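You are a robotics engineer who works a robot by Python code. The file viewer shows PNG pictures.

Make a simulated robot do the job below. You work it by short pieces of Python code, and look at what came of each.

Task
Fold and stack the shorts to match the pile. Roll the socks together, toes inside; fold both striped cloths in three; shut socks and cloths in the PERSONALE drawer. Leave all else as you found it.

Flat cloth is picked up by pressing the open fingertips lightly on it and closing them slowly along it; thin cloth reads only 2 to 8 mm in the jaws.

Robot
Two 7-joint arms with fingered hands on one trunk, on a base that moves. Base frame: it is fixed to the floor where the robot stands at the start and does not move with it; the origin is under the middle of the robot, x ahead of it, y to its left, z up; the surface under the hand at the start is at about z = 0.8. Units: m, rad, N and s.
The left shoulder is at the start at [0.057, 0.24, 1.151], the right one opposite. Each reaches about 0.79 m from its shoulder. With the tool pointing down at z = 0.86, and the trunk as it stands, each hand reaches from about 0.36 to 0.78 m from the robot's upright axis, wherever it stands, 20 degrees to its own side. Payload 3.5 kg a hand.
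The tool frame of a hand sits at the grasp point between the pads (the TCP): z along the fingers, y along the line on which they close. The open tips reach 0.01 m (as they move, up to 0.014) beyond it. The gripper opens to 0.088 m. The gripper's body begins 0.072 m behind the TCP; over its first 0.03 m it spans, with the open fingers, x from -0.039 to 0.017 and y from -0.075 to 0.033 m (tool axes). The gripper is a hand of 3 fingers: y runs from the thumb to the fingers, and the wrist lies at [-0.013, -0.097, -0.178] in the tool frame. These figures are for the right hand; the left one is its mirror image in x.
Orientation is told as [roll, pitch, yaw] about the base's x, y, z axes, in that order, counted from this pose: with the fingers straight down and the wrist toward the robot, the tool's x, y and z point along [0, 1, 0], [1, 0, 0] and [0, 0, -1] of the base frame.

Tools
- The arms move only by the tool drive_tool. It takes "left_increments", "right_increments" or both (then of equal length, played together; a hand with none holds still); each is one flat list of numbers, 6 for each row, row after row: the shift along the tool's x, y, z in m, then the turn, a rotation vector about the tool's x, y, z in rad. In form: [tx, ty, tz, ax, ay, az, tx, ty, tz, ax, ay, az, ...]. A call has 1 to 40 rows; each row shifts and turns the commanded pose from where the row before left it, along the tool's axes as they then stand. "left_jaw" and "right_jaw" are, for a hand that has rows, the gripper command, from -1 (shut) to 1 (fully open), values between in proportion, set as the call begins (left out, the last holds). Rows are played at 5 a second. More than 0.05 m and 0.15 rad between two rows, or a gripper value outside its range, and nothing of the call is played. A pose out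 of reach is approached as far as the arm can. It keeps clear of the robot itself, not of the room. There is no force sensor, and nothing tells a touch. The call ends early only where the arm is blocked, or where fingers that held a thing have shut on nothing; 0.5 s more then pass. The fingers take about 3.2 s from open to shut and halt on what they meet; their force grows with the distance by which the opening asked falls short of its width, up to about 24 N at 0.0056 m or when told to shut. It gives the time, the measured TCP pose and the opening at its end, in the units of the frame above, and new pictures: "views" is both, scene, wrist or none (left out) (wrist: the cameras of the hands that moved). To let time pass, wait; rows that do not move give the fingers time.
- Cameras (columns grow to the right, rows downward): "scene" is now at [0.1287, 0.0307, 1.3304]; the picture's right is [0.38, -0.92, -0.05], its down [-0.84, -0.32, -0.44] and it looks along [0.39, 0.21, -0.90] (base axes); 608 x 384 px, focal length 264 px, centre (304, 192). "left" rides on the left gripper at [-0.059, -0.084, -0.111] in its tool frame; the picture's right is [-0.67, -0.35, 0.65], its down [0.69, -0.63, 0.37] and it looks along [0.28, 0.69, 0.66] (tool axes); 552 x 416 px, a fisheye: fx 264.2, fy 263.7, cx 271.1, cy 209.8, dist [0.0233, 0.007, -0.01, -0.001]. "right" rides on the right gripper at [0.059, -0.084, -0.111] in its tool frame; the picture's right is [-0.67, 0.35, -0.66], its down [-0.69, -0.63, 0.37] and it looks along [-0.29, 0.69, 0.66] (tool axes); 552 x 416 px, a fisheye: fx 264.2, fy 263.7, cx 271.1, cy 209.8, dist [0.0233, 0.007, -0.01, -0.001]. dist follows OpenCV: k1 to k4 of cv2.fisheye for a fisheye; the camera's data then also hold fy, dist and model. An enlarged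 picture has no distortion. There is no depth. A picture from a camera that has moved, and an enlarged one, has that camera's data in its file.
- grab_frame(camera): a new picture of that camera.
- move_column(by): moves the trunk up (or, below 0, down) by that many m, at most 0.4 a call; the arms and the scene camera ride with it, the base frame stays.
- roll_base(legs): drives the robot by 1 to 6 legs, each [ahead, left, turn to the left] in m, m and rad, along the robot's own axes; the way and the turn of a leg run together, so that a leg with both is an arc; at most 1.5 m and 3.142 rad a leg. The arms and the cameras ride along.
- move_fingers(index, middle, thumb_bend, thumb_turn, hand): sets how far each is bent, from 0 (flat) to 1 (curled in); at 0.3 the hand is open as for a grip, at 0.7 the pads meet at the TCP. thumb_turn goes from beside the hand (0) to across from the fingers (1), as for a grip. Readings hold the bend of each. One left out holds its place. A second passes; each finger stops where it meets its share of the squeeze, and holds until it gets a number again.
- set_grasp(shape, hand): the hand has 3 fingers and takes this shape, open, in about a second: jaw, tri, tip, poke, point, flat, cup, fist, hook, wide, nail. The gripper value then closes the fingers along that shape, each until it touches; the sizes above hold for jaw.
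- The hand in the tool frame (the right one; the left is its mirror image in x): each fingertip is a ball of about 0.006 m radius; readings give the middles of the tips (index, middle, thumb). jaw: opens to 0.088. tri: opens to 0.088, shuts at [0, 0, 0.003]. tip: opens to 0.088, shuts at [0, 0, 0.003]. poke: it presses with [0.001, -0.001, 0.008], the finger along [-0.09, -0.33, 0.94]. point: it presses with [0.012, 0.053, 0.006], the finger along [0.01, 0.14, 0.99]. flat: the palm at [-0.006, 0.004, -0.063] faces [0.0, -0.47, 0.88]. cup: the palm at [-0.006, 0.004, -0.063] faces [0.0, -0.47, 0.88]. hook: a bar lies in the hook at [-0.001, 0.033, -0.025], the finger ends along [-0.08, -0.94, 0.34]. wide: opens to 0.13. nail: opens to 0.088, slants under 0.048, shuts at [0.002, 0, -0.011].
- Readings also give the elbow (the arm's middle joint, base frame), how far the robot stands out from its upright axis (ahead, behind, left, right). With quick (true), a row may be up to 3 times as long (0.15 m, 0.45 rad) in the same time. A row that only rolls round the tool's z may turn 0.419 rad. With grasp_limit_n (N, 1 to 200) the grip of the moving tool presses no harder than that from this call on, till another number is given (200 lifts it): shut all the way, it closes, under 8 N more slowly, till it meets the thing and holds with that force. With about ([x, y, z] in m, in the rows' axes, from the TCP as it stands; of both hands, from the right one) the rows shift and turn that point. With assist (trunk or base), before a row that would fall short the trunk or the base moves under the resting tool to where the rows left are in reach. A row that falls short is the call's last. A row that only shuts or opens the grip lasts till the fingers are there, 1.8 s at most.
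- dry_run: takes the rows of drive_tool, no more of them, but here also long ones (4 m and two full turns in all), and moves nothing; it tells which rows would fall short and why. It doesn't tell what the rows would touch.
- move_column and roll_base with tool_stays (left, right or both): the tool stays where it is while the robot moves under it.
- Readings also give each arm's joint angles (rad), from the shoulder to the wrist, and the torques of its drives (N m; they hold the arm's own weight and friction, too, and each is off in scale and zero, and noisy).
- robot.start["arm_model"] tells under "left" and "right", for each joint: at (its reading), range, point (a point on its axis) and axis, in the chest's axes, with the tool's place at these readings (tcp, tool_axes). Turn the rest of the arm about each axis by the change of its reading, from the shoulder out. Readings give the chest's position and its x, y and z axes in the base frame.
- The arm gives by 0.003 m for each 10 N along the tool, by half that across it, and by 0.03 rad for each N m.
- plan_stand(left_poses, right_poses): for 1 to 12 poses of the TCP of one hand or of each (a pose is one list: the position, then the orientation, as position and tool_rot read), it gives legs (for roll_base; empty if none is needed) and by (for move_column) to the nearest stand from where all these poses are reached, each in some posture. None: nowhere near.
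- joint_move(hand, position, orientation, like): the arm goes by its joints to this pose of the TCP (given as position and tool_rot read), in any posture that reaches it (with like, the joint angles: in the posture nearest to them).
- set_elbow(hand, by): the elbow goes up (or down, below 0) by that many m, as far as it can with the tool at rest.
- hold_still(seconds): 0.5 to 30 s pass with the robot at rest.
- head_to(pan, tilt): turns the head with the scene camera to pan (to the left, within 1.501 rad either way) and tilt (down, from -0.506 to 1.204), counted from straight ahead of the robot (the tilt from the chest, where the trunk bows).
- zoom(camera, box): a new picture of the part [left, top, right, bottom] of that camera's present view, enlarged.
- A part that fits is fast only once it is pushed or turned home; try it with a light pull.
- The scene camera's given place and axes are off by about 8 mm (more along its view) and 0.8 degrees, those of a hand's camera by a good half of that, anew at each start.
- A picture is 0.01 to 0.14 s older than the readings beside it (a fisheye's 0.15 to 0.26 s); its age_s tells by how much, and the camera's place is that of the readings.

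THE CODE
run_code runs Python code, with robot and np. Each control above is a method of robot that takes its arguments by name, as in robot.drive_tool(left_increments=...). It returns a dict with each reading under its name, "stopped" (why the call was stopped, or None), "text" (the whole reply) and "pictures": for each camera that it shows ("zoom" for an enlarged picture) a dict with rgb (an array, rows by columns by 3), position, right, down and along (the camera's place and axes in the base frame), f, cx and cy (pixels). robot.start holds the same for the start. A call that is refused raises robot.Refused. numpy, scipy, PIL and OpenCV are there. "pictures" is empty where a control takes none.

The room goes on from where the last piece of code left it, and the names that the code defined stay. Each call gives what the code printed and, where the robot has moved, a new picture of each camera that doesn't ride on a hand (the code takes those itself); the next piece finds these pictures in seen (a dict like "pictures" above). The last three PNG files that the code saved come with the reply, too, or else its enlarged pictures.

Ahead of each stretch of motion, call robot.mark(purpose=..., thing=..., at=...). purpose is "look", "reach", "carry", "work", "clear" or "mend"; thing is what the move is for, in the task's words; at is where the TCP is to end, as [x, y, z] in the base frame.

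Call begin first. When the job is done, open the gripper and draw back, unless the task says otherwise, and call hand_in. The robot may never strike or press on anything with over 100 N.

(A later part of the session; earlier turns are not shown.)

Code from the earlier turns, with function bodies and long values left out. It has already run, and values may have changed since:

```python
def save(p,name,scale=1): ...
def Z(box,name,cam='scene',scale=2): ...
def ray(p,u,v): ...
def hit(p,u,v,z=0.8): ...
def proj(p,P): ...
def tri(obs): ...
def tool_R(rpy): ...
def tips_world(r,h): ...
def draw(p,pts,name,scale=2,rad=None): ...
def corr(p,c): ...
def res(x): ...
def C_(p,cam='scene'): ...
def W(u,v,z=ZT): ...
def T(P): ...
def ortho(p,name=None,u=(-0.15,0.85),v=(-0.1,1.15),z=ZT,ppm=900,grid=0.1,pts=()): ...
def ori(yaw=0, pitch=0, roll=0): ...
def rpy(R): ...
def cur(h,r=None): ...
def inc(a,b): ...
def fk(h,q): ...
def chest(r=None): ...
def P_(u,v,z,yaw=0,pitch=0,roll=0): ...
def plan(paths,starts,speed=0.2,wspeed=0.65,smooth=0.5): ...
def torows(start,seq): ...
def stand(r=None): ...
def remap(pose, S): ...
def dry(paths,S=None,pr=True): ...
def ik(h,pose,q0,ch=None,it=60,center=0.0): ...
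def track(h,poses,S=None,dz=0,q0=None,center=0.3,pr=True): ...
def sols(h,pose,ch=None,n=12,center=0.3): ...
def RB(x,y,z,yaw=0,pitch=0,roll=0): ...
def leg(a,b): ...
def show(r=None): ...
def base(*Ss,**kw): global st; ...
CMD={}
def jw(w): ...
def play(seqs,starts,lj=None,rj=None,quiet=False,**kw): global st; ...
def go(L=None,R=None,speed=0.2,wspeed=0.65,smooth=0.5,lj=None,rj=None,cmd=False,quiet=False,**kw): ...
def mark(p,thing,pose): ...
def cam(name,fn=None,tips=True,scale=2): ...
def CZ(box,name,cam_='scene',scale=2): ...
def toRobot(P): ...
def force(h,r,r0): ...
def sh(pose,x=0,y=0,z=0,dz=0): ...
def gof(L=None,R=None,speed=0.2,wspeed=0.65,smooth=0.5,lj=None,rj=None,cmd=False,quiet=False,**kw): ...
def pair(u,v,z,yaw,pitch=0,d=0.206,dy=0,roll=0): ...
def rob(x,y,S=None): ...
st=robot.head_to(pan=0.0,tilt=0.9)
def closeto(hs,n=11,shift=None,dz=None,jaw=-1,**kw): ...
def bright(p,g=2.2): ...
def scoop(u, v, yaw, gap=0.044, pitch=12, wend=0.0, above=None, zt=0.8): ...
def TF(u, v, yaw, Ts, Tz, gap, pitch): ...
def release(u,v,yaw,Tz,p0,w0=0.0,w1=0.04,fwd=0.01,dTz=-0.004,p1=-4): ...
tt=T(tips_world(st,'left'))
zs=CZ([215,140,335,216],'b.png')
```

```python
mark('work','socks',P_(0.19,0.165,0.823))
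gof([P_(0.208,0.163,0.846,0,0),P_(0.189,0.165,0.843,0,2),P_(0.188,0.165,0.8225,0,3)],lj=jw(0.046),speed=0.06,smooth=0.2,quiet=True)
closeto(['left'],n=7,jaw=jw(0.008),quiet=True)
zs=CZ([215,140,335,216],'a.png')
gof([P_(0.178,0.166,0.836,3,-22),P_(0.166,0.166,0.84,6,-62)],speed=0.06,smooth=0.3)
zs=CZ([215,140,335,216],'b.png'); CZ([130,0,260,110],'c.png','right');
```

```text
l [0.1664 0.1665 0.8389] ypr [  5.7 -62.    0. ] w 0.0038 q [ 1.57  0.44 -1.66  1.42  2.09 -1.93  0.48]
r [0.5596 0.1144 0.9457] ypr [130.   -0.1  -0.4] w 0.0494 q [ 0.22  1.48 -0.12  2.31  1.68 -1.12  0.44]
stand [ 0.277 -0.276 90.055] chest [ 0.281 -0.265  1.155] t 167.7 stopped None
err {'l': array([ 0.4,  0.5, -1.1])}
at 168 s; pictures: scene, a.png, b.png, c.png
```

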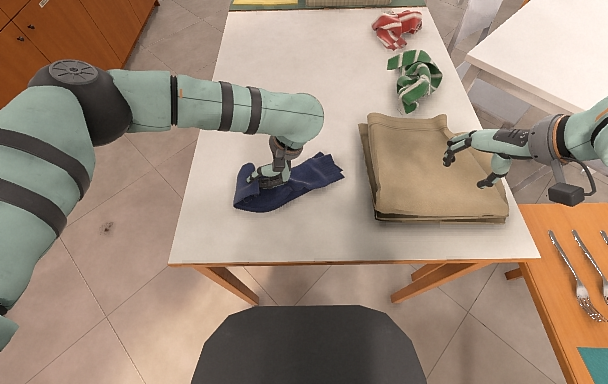

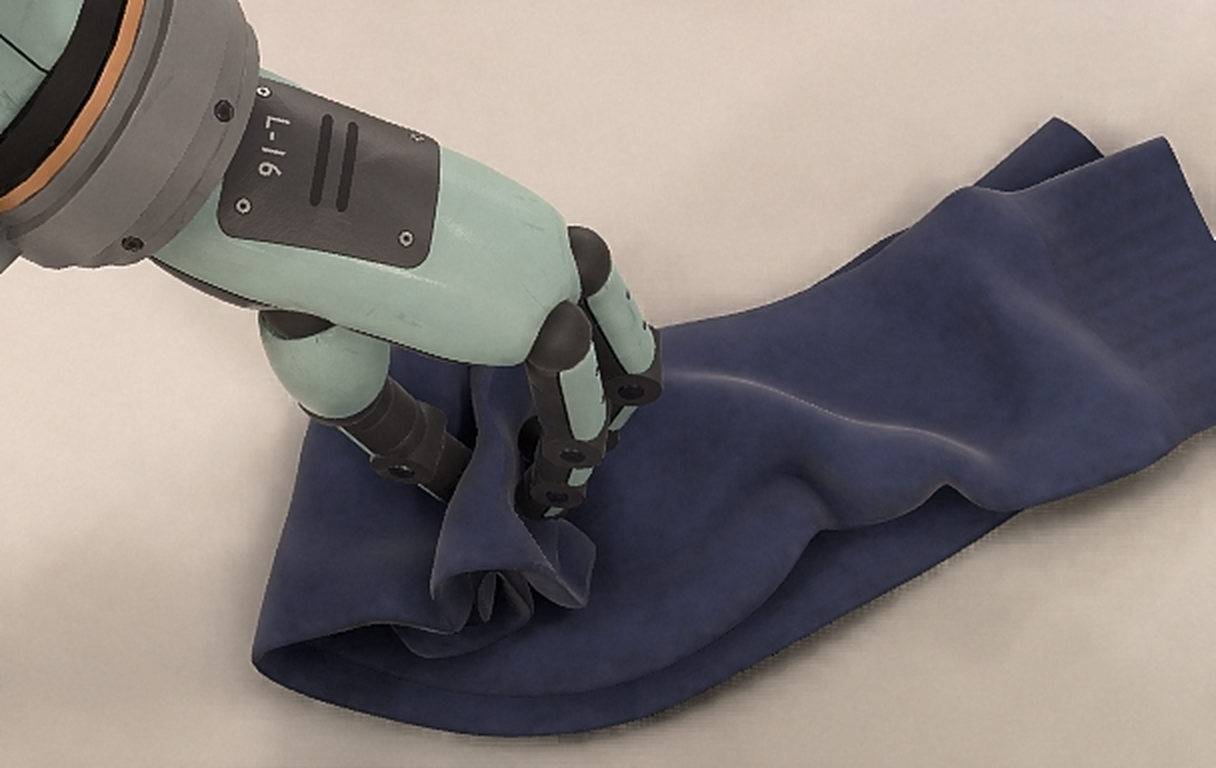

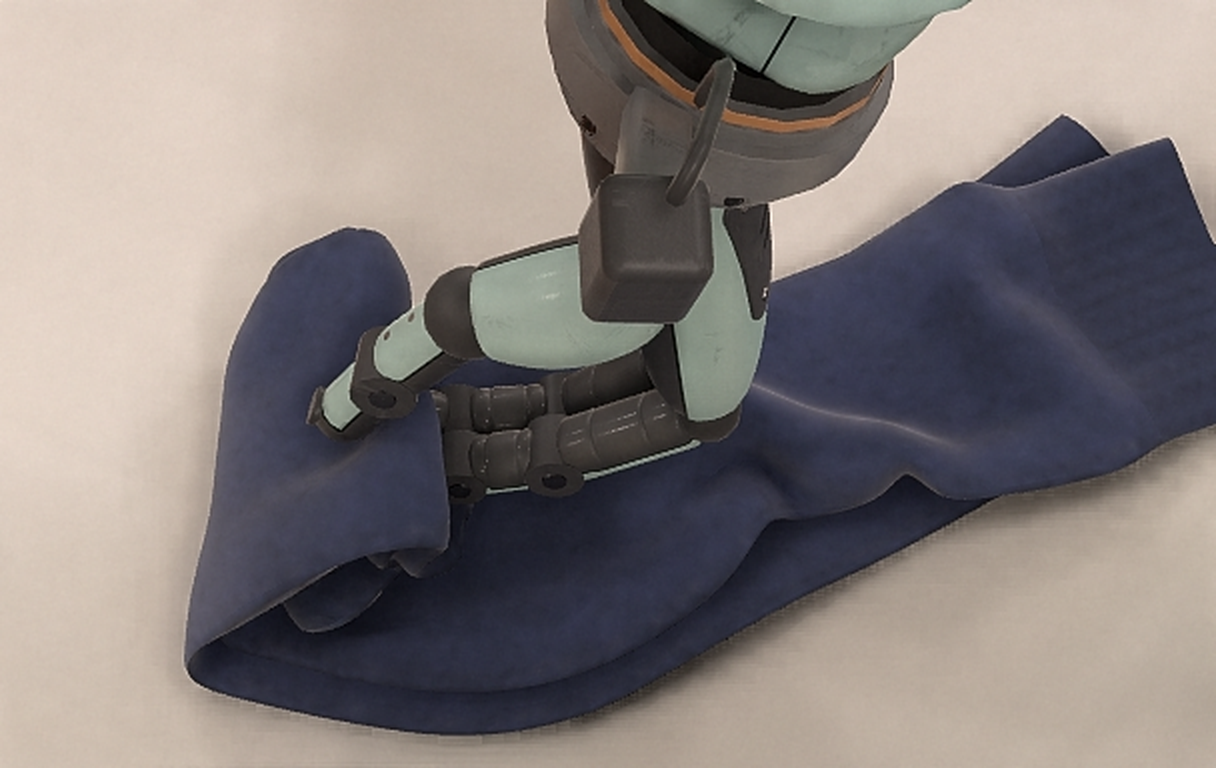

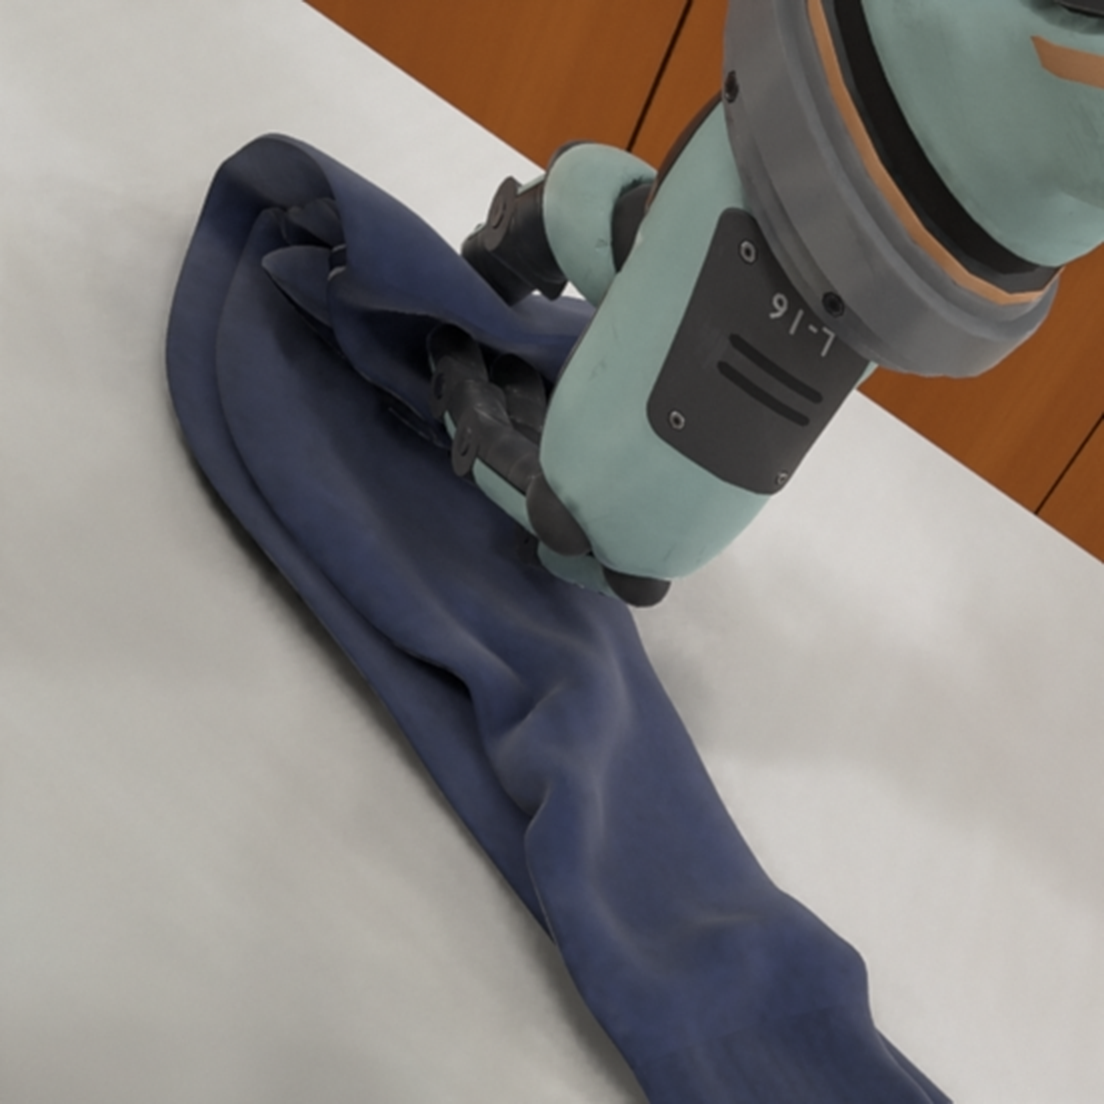

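```python
tt=T(tips_world(st,'left')); print(tt)
mark('clear','socks',P_(0.2,0.17,0.835))
def release(yaw,p0,w0=0.0,w1=0.04,fwd=0.01,dTz=-0.004,p1=-4,lag=1):
    tt=T(tips_world(st,'left'))[2]; u,v,Tz=tt
    n=int(np.ceil((w1-w0)/0.0055))+1+lag; seq=[]; p=p0
    for i in range(1,n+1):
        g=min(w1,w0+0.0055*i); p=min(p1,p+(8.3 if p<-25 else 5.5))
        seq.append(TF(u,v,yaw,fwd*i/n,Tz+dTz*i/n,g,p))
    return play({'left':seq},{'left':cur('left')},lj=jw(w1))
release(6,-62,w0=0.004,w1=0.045,fwd=0.022,dTz=-0.012)
zs=CZ([215,140,335,216],'b.png'); CZ([130,0,260,110],'c.png','right');
```

```text
[[0.1668 0.1623 0.8308]
 [0.1643 0.1756 0.8309]
 [0.158  0.1657 0.8477]]
l [0.208  0.171  0.8367] ypr [ 5.9 -3.9 -0. ] w 0.0439 q [ 1.08  0.85 -1.12  1.78  1.74 -1.12 -0.13]
r [0.5591 0.1144 0.9457] ypr [130.   -0.1  -0.4] w 0.0494 q [ 0.22  1.48 -0.12  2.31  1.68 -1.12  0.44]
stand [ 0.277 -0.276 90.055] chest [ 0.28  -0.265  1.155] t 170.1 stopped None
err {'l': array([-0.4,  0. ,  0. ])}
at 170 s; pictures: scene, b.png, c.png
```

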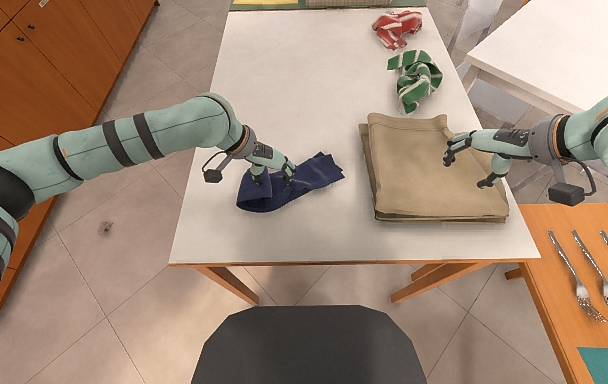

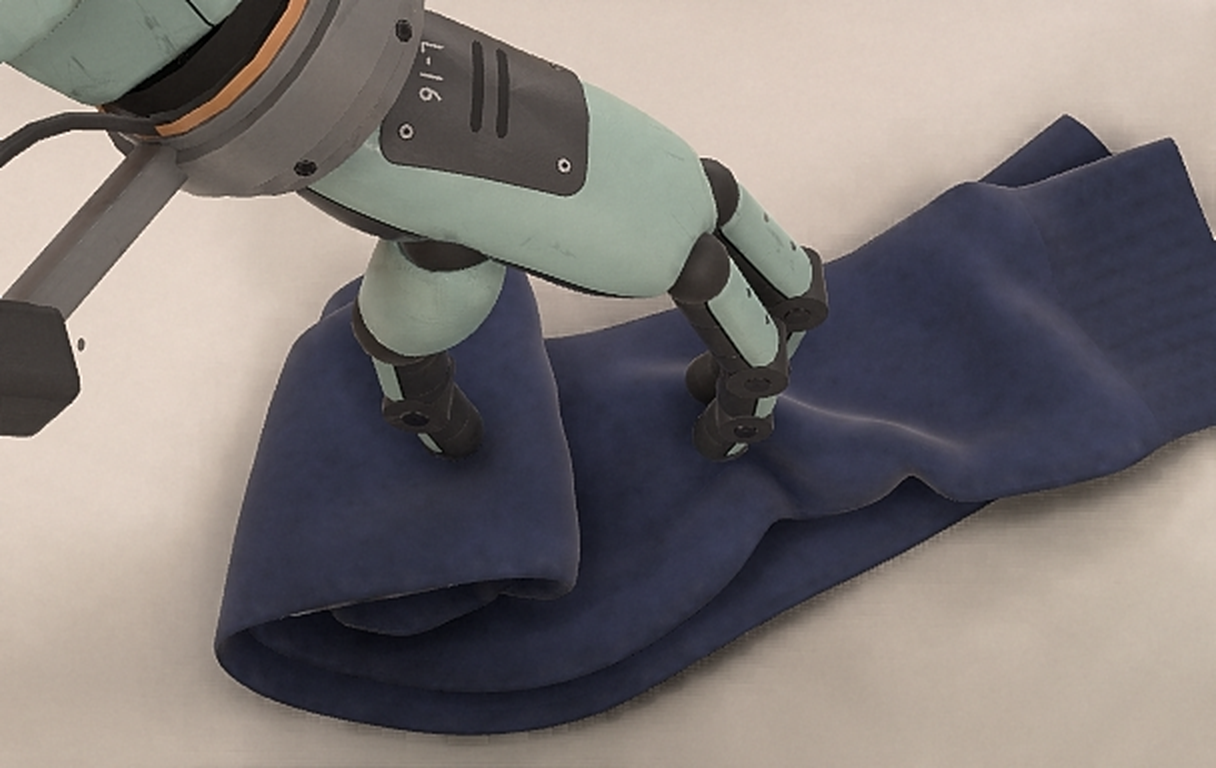

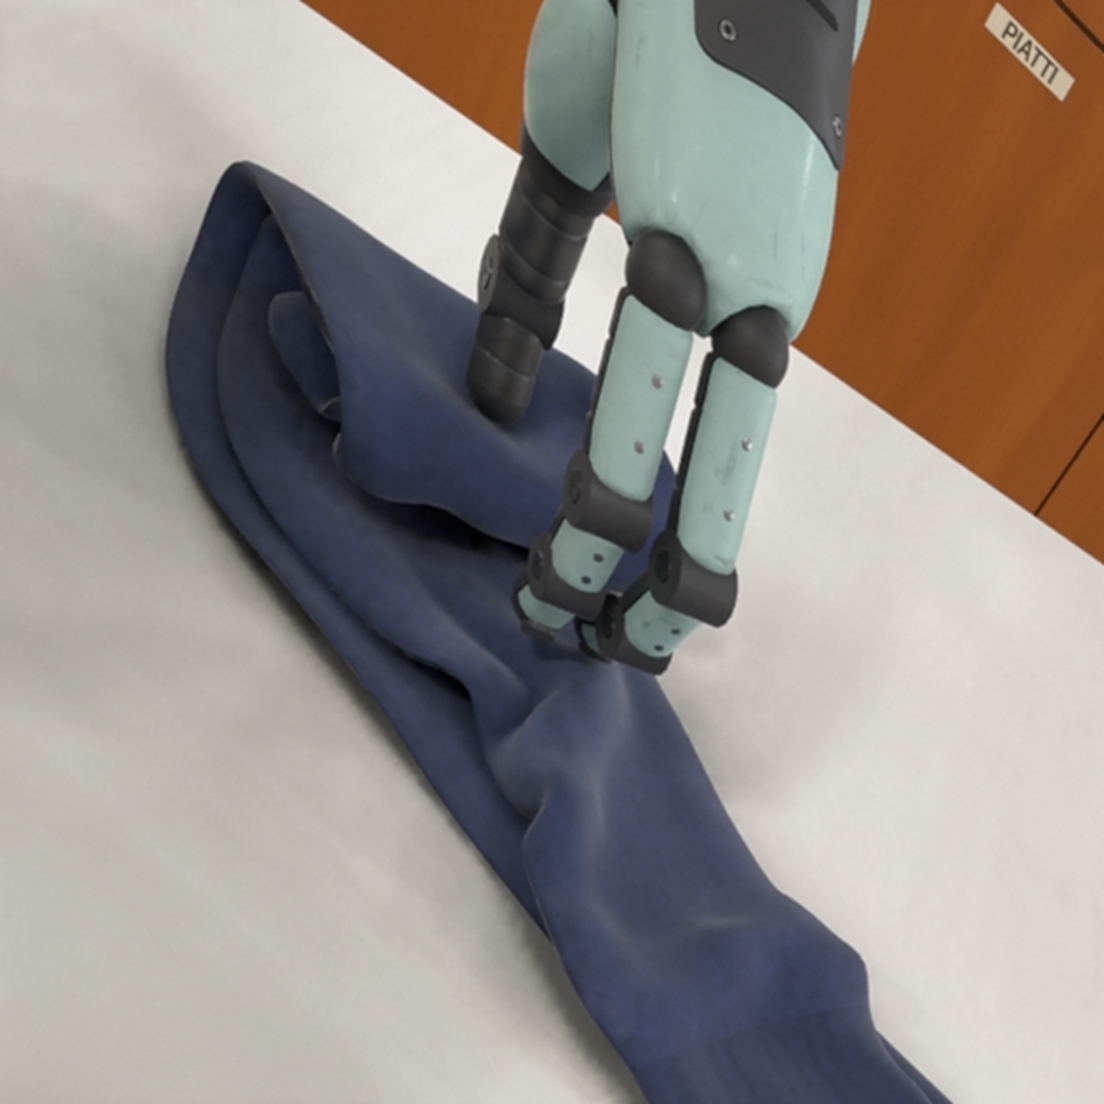

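```python
def scoop(u,v,yaw,gap=0.044,pitch=12,wend=0.0,above=None,rise=0.002,pend=None):
    a=np.radians(yaw); d=np.array([np.cos(a),np.sin(a)]); p=np.radians(pitch)
    h0=(gap+0.012)/2; c=np.array([u,v])+d*(-0.012+h0*np.cos(p)); z0=0.8+0.0066+0.003+h0*np.sin(p)
    pre=[] if above is None else above
    mark('reach','socks',P_(*c,z0))
    gof(pre+[P_(*c,z0+0.035,yaw,pitch),P_(*c,z0+0.012,yaw,pitch),P_(*c,z0,yaw,pitch)],lj=jw(gap),speed=[0.1]*len(pre)+[0.1,0.07,0.04],smooth=0.3,quiet=True)
    h1=(wend+0.012)/2; c1=c+d*(h0-h1-0.002); z1=0.8+0.0066+0.003+h1*np.sin(p)+rise
    mark('work','socks',P_(*c1,z1))
    cm=c+d*(h0-h1-0.002)*0.55; zm=0.8+0.0066+0.003+(h0*0.45+h1*0.55)*np.sin(p)
    play(plan({'left':[P_(*cm,zm,yaw,pitch),P_(*c1,z1,yaw,pitch if pend is None else pend)]},{'left':CMD['left']},speed=0.015,smooth=0.2),dict(CMD),lj=jw(wend))
scoop(0.139,0.167,-8,gap=0.054,pitch=14,wend=0.006,above=[P_(0.205,0.171,0.855,3,0),P_(0.17,0.165,0.86,-5,10)],rise=0.008,pend=4)
zs=CZ([215,140,335,216],'a.png'); CZ([180,150,420,390],'c.png','left');
```

```text
l [0.1807 0.1611 0.8204] ypr [-7.9  4.2 -0.2] w 0.006 q [ 0.94  0.87 -1.    1.69  2.04 -1.18 -0.65]
r [0.559  0.1141 0.9458] ypr [130.   -0.1  -0.4] w 0.0494 q [ 0.22  1.48 -0.12  2.31  1.68 -1.12  0.44]
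stand [ 0.277 -0.276 90.055] chest [ 0.28  -0.265  1.155] t 174.6 stopped None
err {'l': array([ 0.1, -0.1,  0.6])}
at 175 s; pictures: scene, a.png, c.png
```

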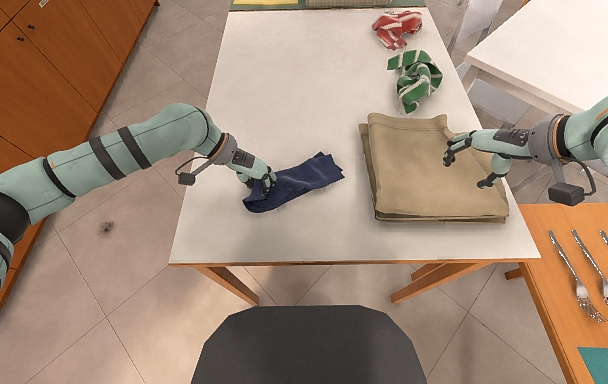

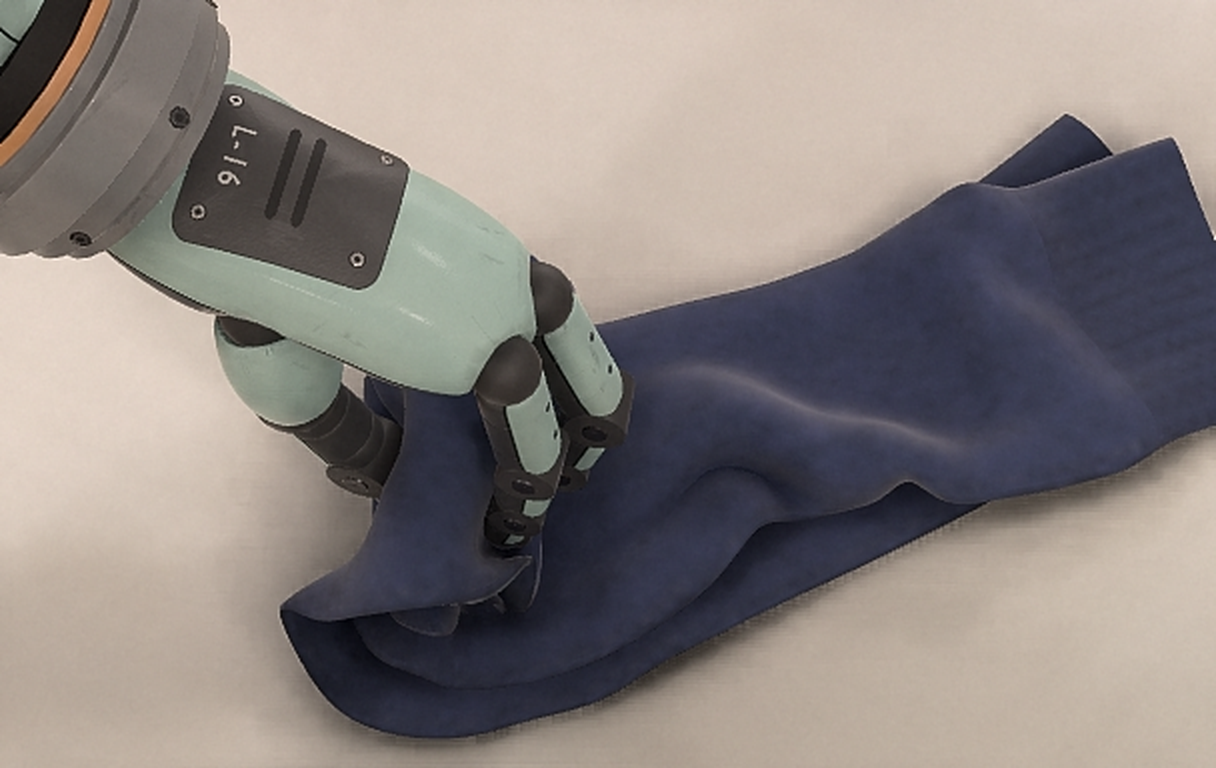

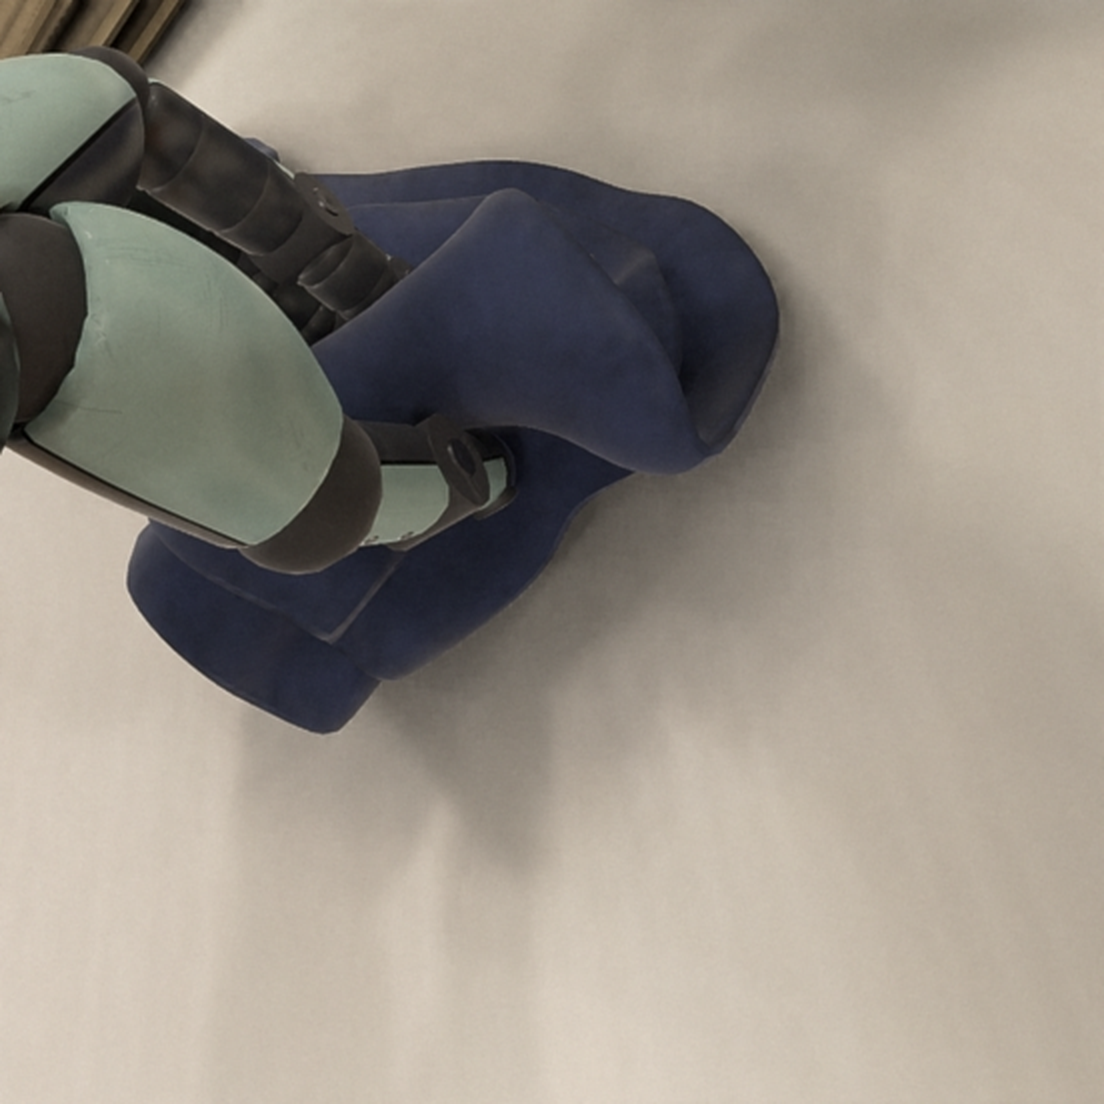

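```python
mark('work','socks',P_(0.228,0.172,0.841))
gof([P_(0.188,0.162,0.84,-2,-25),P_(0.205,0.166,0.846,10,-58),P_(0.228,0.173,0.841,19,-64)],speed=0.06,smooth=0.3)
zs=CZ([225,135,345,211],'a.png'); CZ([180,150,420,390],'c.png','left'); CZ([130,0,260,110],'b.png','right');
```

```text
l [0.2288 0.1731 0.8407] ypr [ 19.2 -64.1   0.1] w 0.0062 q [ 1.61  0.19 -1.69  1.03  2.29 -2.    0.58]
r [0.5596 0.1144 0.9457] ypr [130.   -0.1  -0.4] w 0.0494 q [ 0.22  1.48 -0.12  2.31  1.68 -1.12  0.45]
stand [ 0.277 -0.276 90.055] chest [ 0.282 -0.265  1.155] t 177.8 stopped None
err {'l': array([ 0.8,  0.1, -0.3])}
at 178 s; pictures: scene, a.png, c.png, b.png
```

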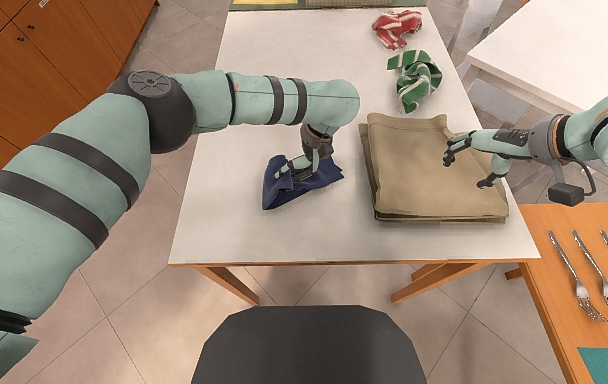

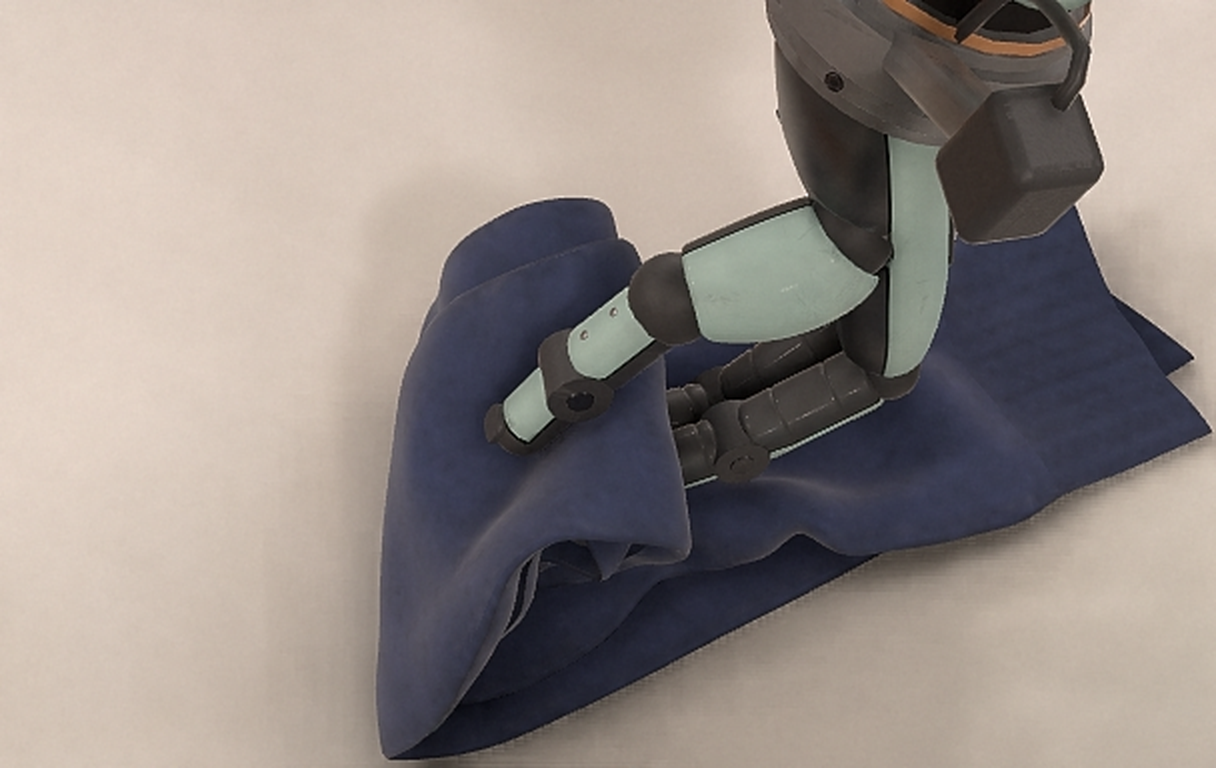

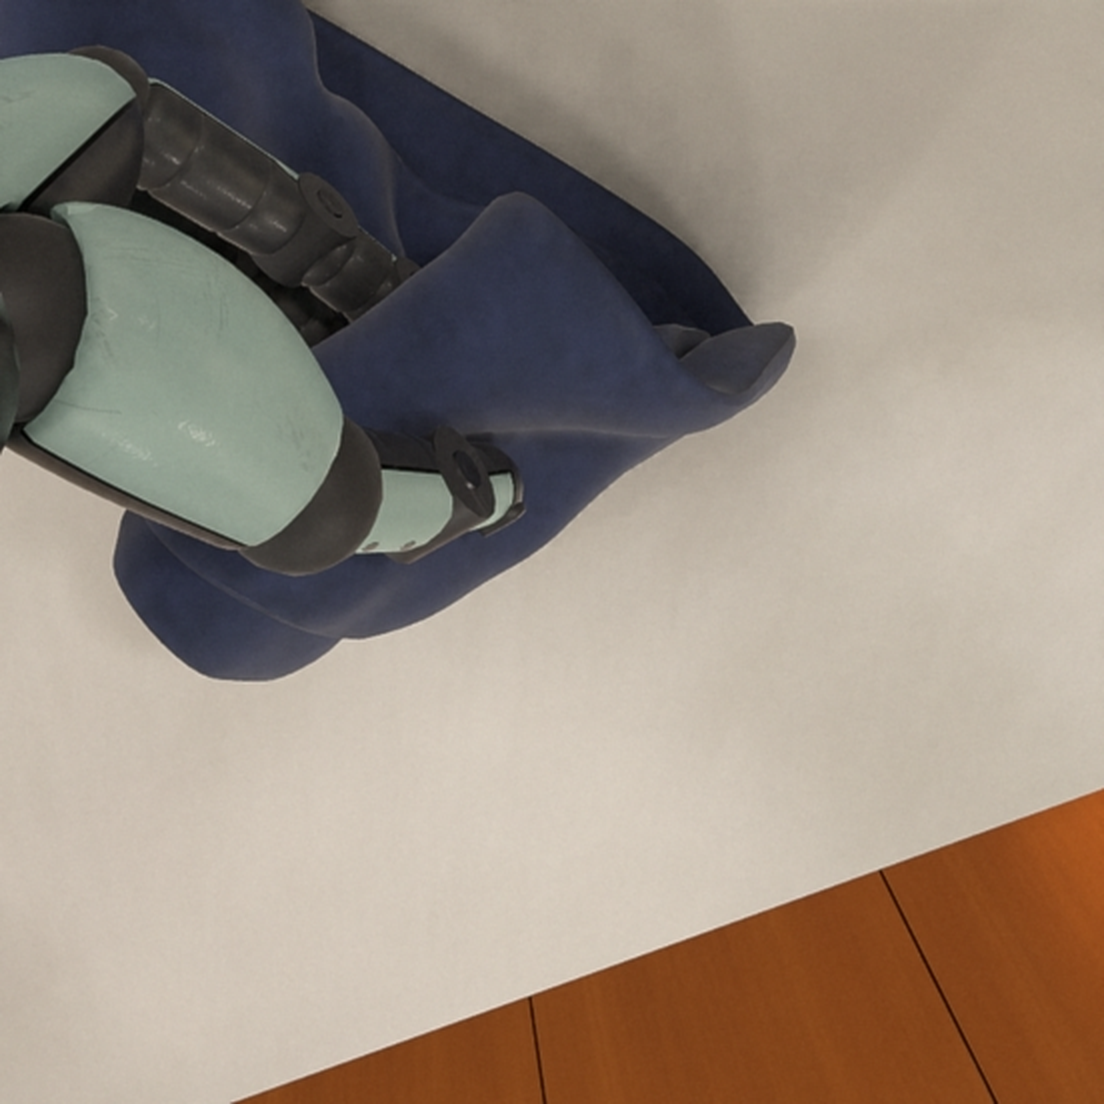

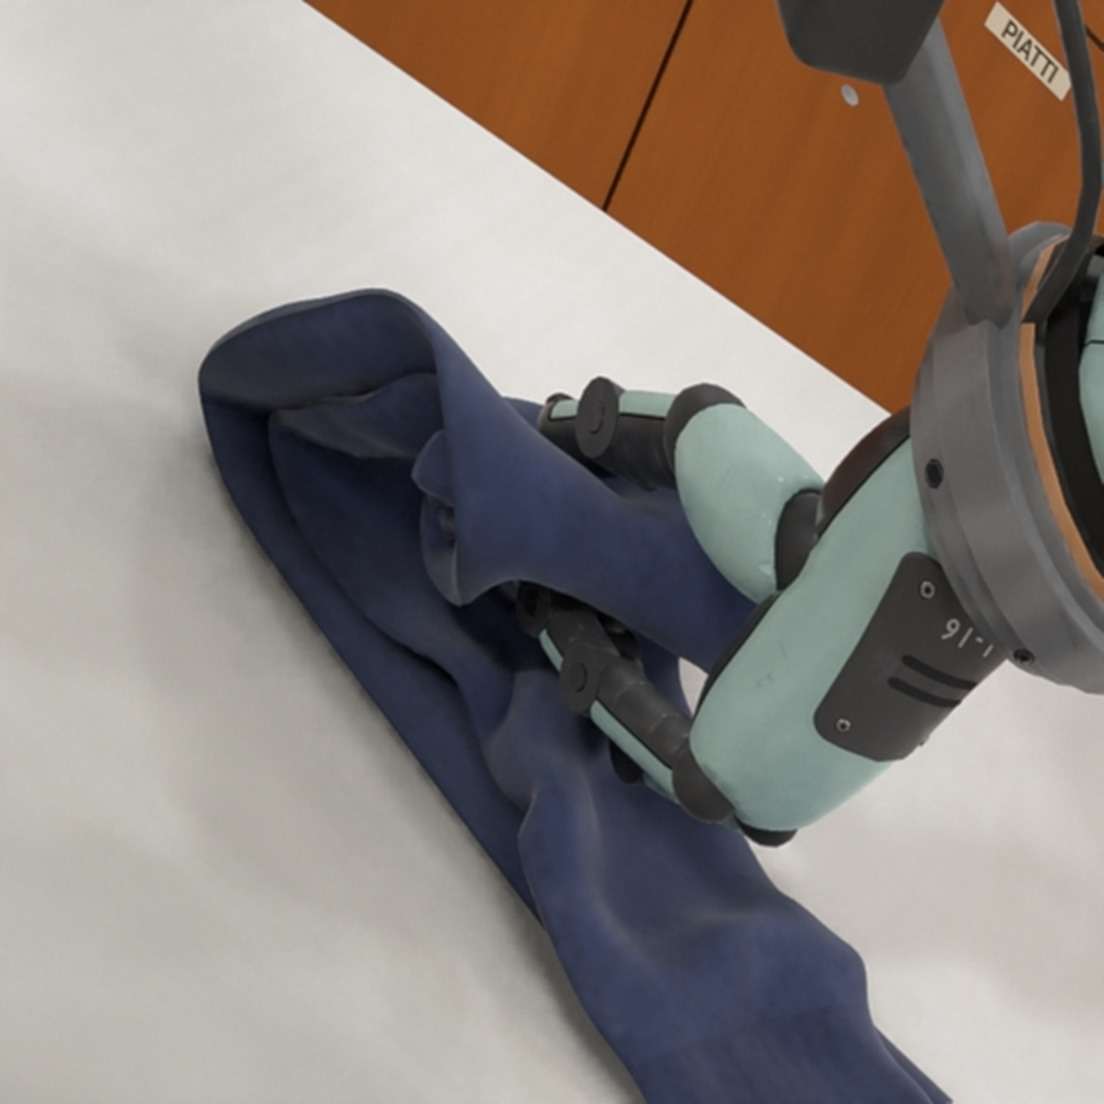

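```python
mark('clear','socks',P_(0.27,0.19,0.84))
release(20,-64,w0=0.006,w1=0.05,fwd=0.025,dTz=-0.01)
zs=CZ([235,135,355,211],'a.png'); CZ([130,0,260,110],'b.png','right'); cl=cam('left'); ortho(bright(zs),'c.png',z=0.815,u=(0.15,0.4),v=(0.07,0.32),ppm=3200,grid=0.025);
```

```text
l [0.2713 0.1891 0.8445] ypr [19.7 -4.2 -0.2] w 0.0485 q [ 1.23  0.7  -1.24  1.72  1.52 -1.05  0.31]
r [0.5592 0.1144 0.9457] ypr [130.   -0.1  -0.4] w 0.0494 q [ 0.22  1.48 -0.12  2.31  1.68 -1.12  0.44]
stand [ 0.277 -0.276 90.055] chest [ 0.281 -0.265  1.155] t 180.4 stopped None
err {'l': array([-1.1, -0.1, -0. ])}
at 180 s; pictures: scene, a.png, b.png, c.png
```

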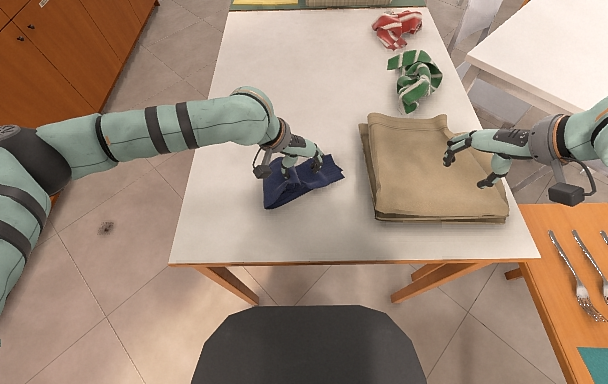

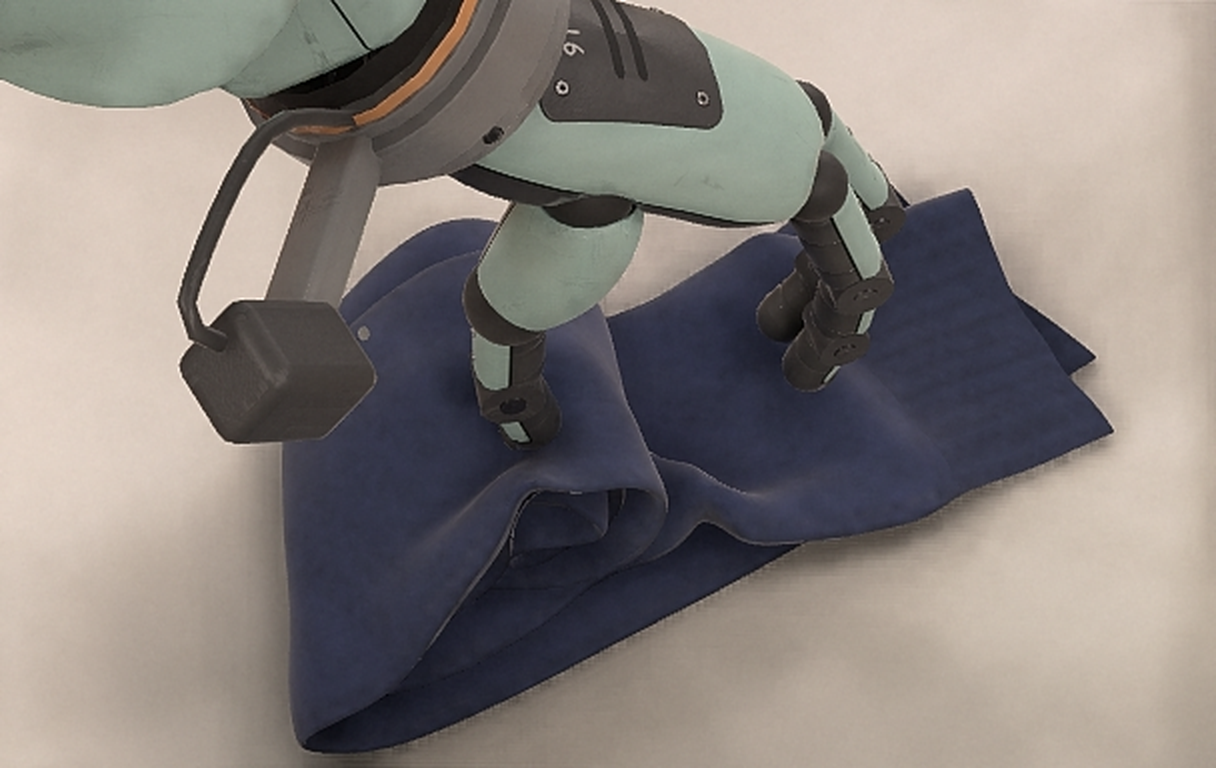

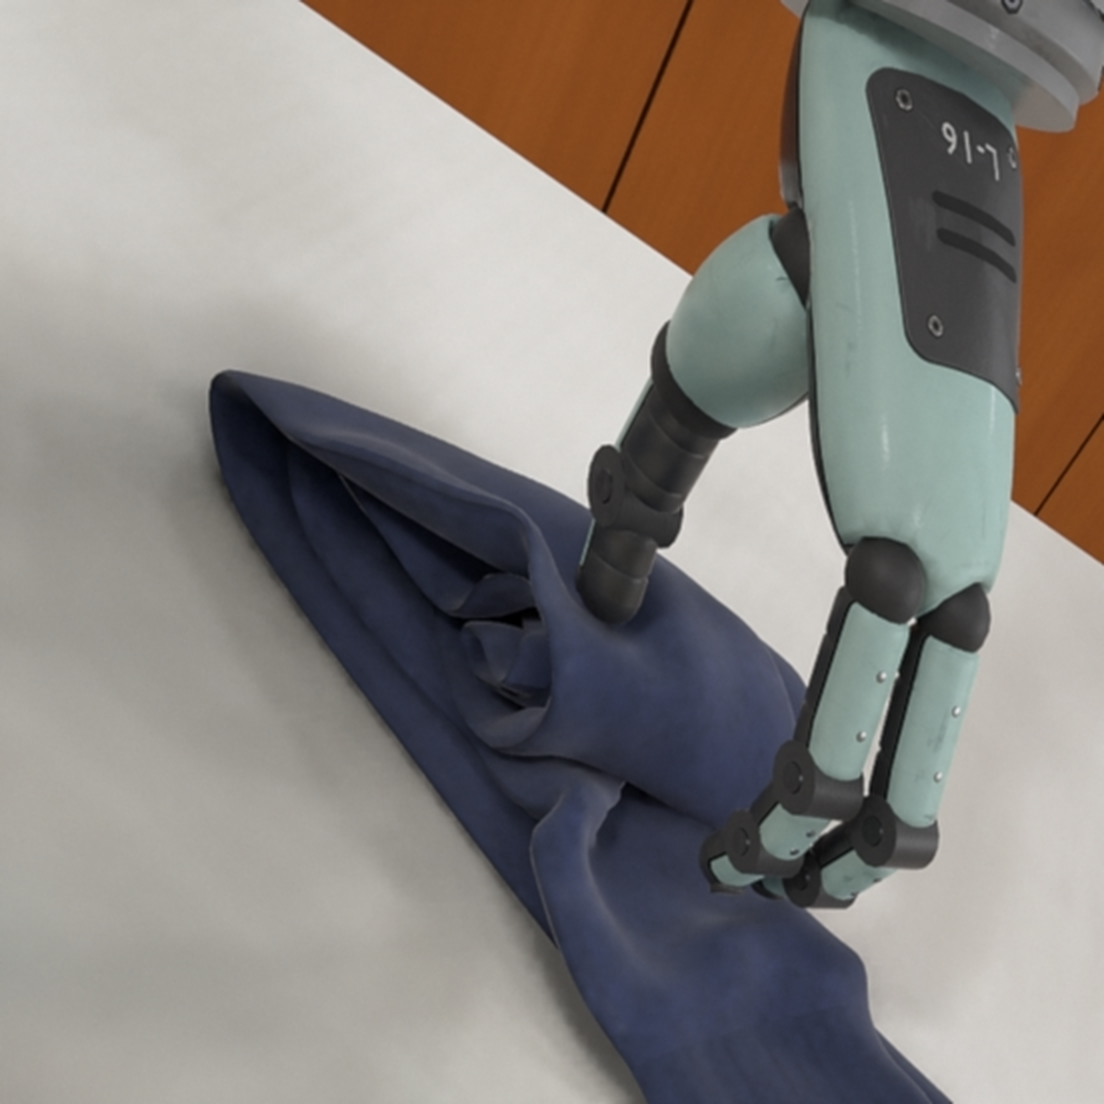

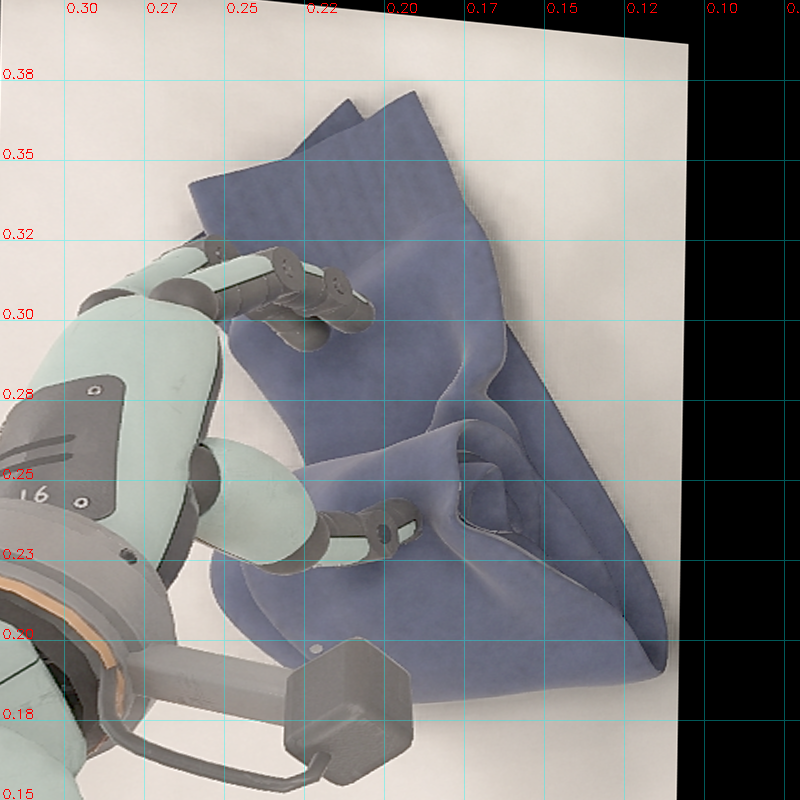

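```python
scoop(0.186,0.168,14,gap=0.062,pitch=16,wend=0.012,above=[P_(0.268,0.188,0.868,19,0),P_(0.222,0.177,0.872,15,12)],rise=0.009,pend=4)
zs=CZ([235,135,355,211],'a.png')
gof([P_(0.24,0.181,0.843,17,-25),P_(0.26,0.188,0.85,22,-56),P_(0.286,0.196,0.845,25,-62)],speed=0.06,smooth=0.3)
zs=CZ([250,130,370,206],'b.png'); CZ([130,0,280,130],'c.png','right');
```

```text
l [0.2312 0.1789 0.8233] ypr [14.   4.2  0.3] w 0.0103 q [ 1.05  0.84 -1.17  1.78  1.58 -0.85 -0.07]
r [0.559  0.114  0.9459] ypr [130.   -0.1  -0.4] w 0.0494 q [ 0.22  1.48 -0.12  2.31  1.68 -1.12  0.44]
stand [ 0.277 -0.276 90.055] chest [ 0.28  -0.266  1.155] t 185.4 stopped None
err {'l': array([ 0. , -0.3,  1.4])}
l [0.2868 0.1969 0.8432] ypr [ 24.9 -62.   -0. ] w 0.0106 q [ 1.61 -0.18 -1.61  0.31  2.31 -2.08  0.38]
r [0.5594 0.1142 0.9458] ypr [130.   -0.1  -0.4] w 0.0494 q [ 0.22  1.48 -0.13  2.31  1.68 -1.13  0.45]
stand [ 0.277 -0.276 90.055] chest [ 0.282 -0.265  1.155] t 188.4 stopped None
err {'l': array([ 0.8,  0.9, -1.8])}
at 189 s; pictures: scene, a.png, b.png, c.png
```

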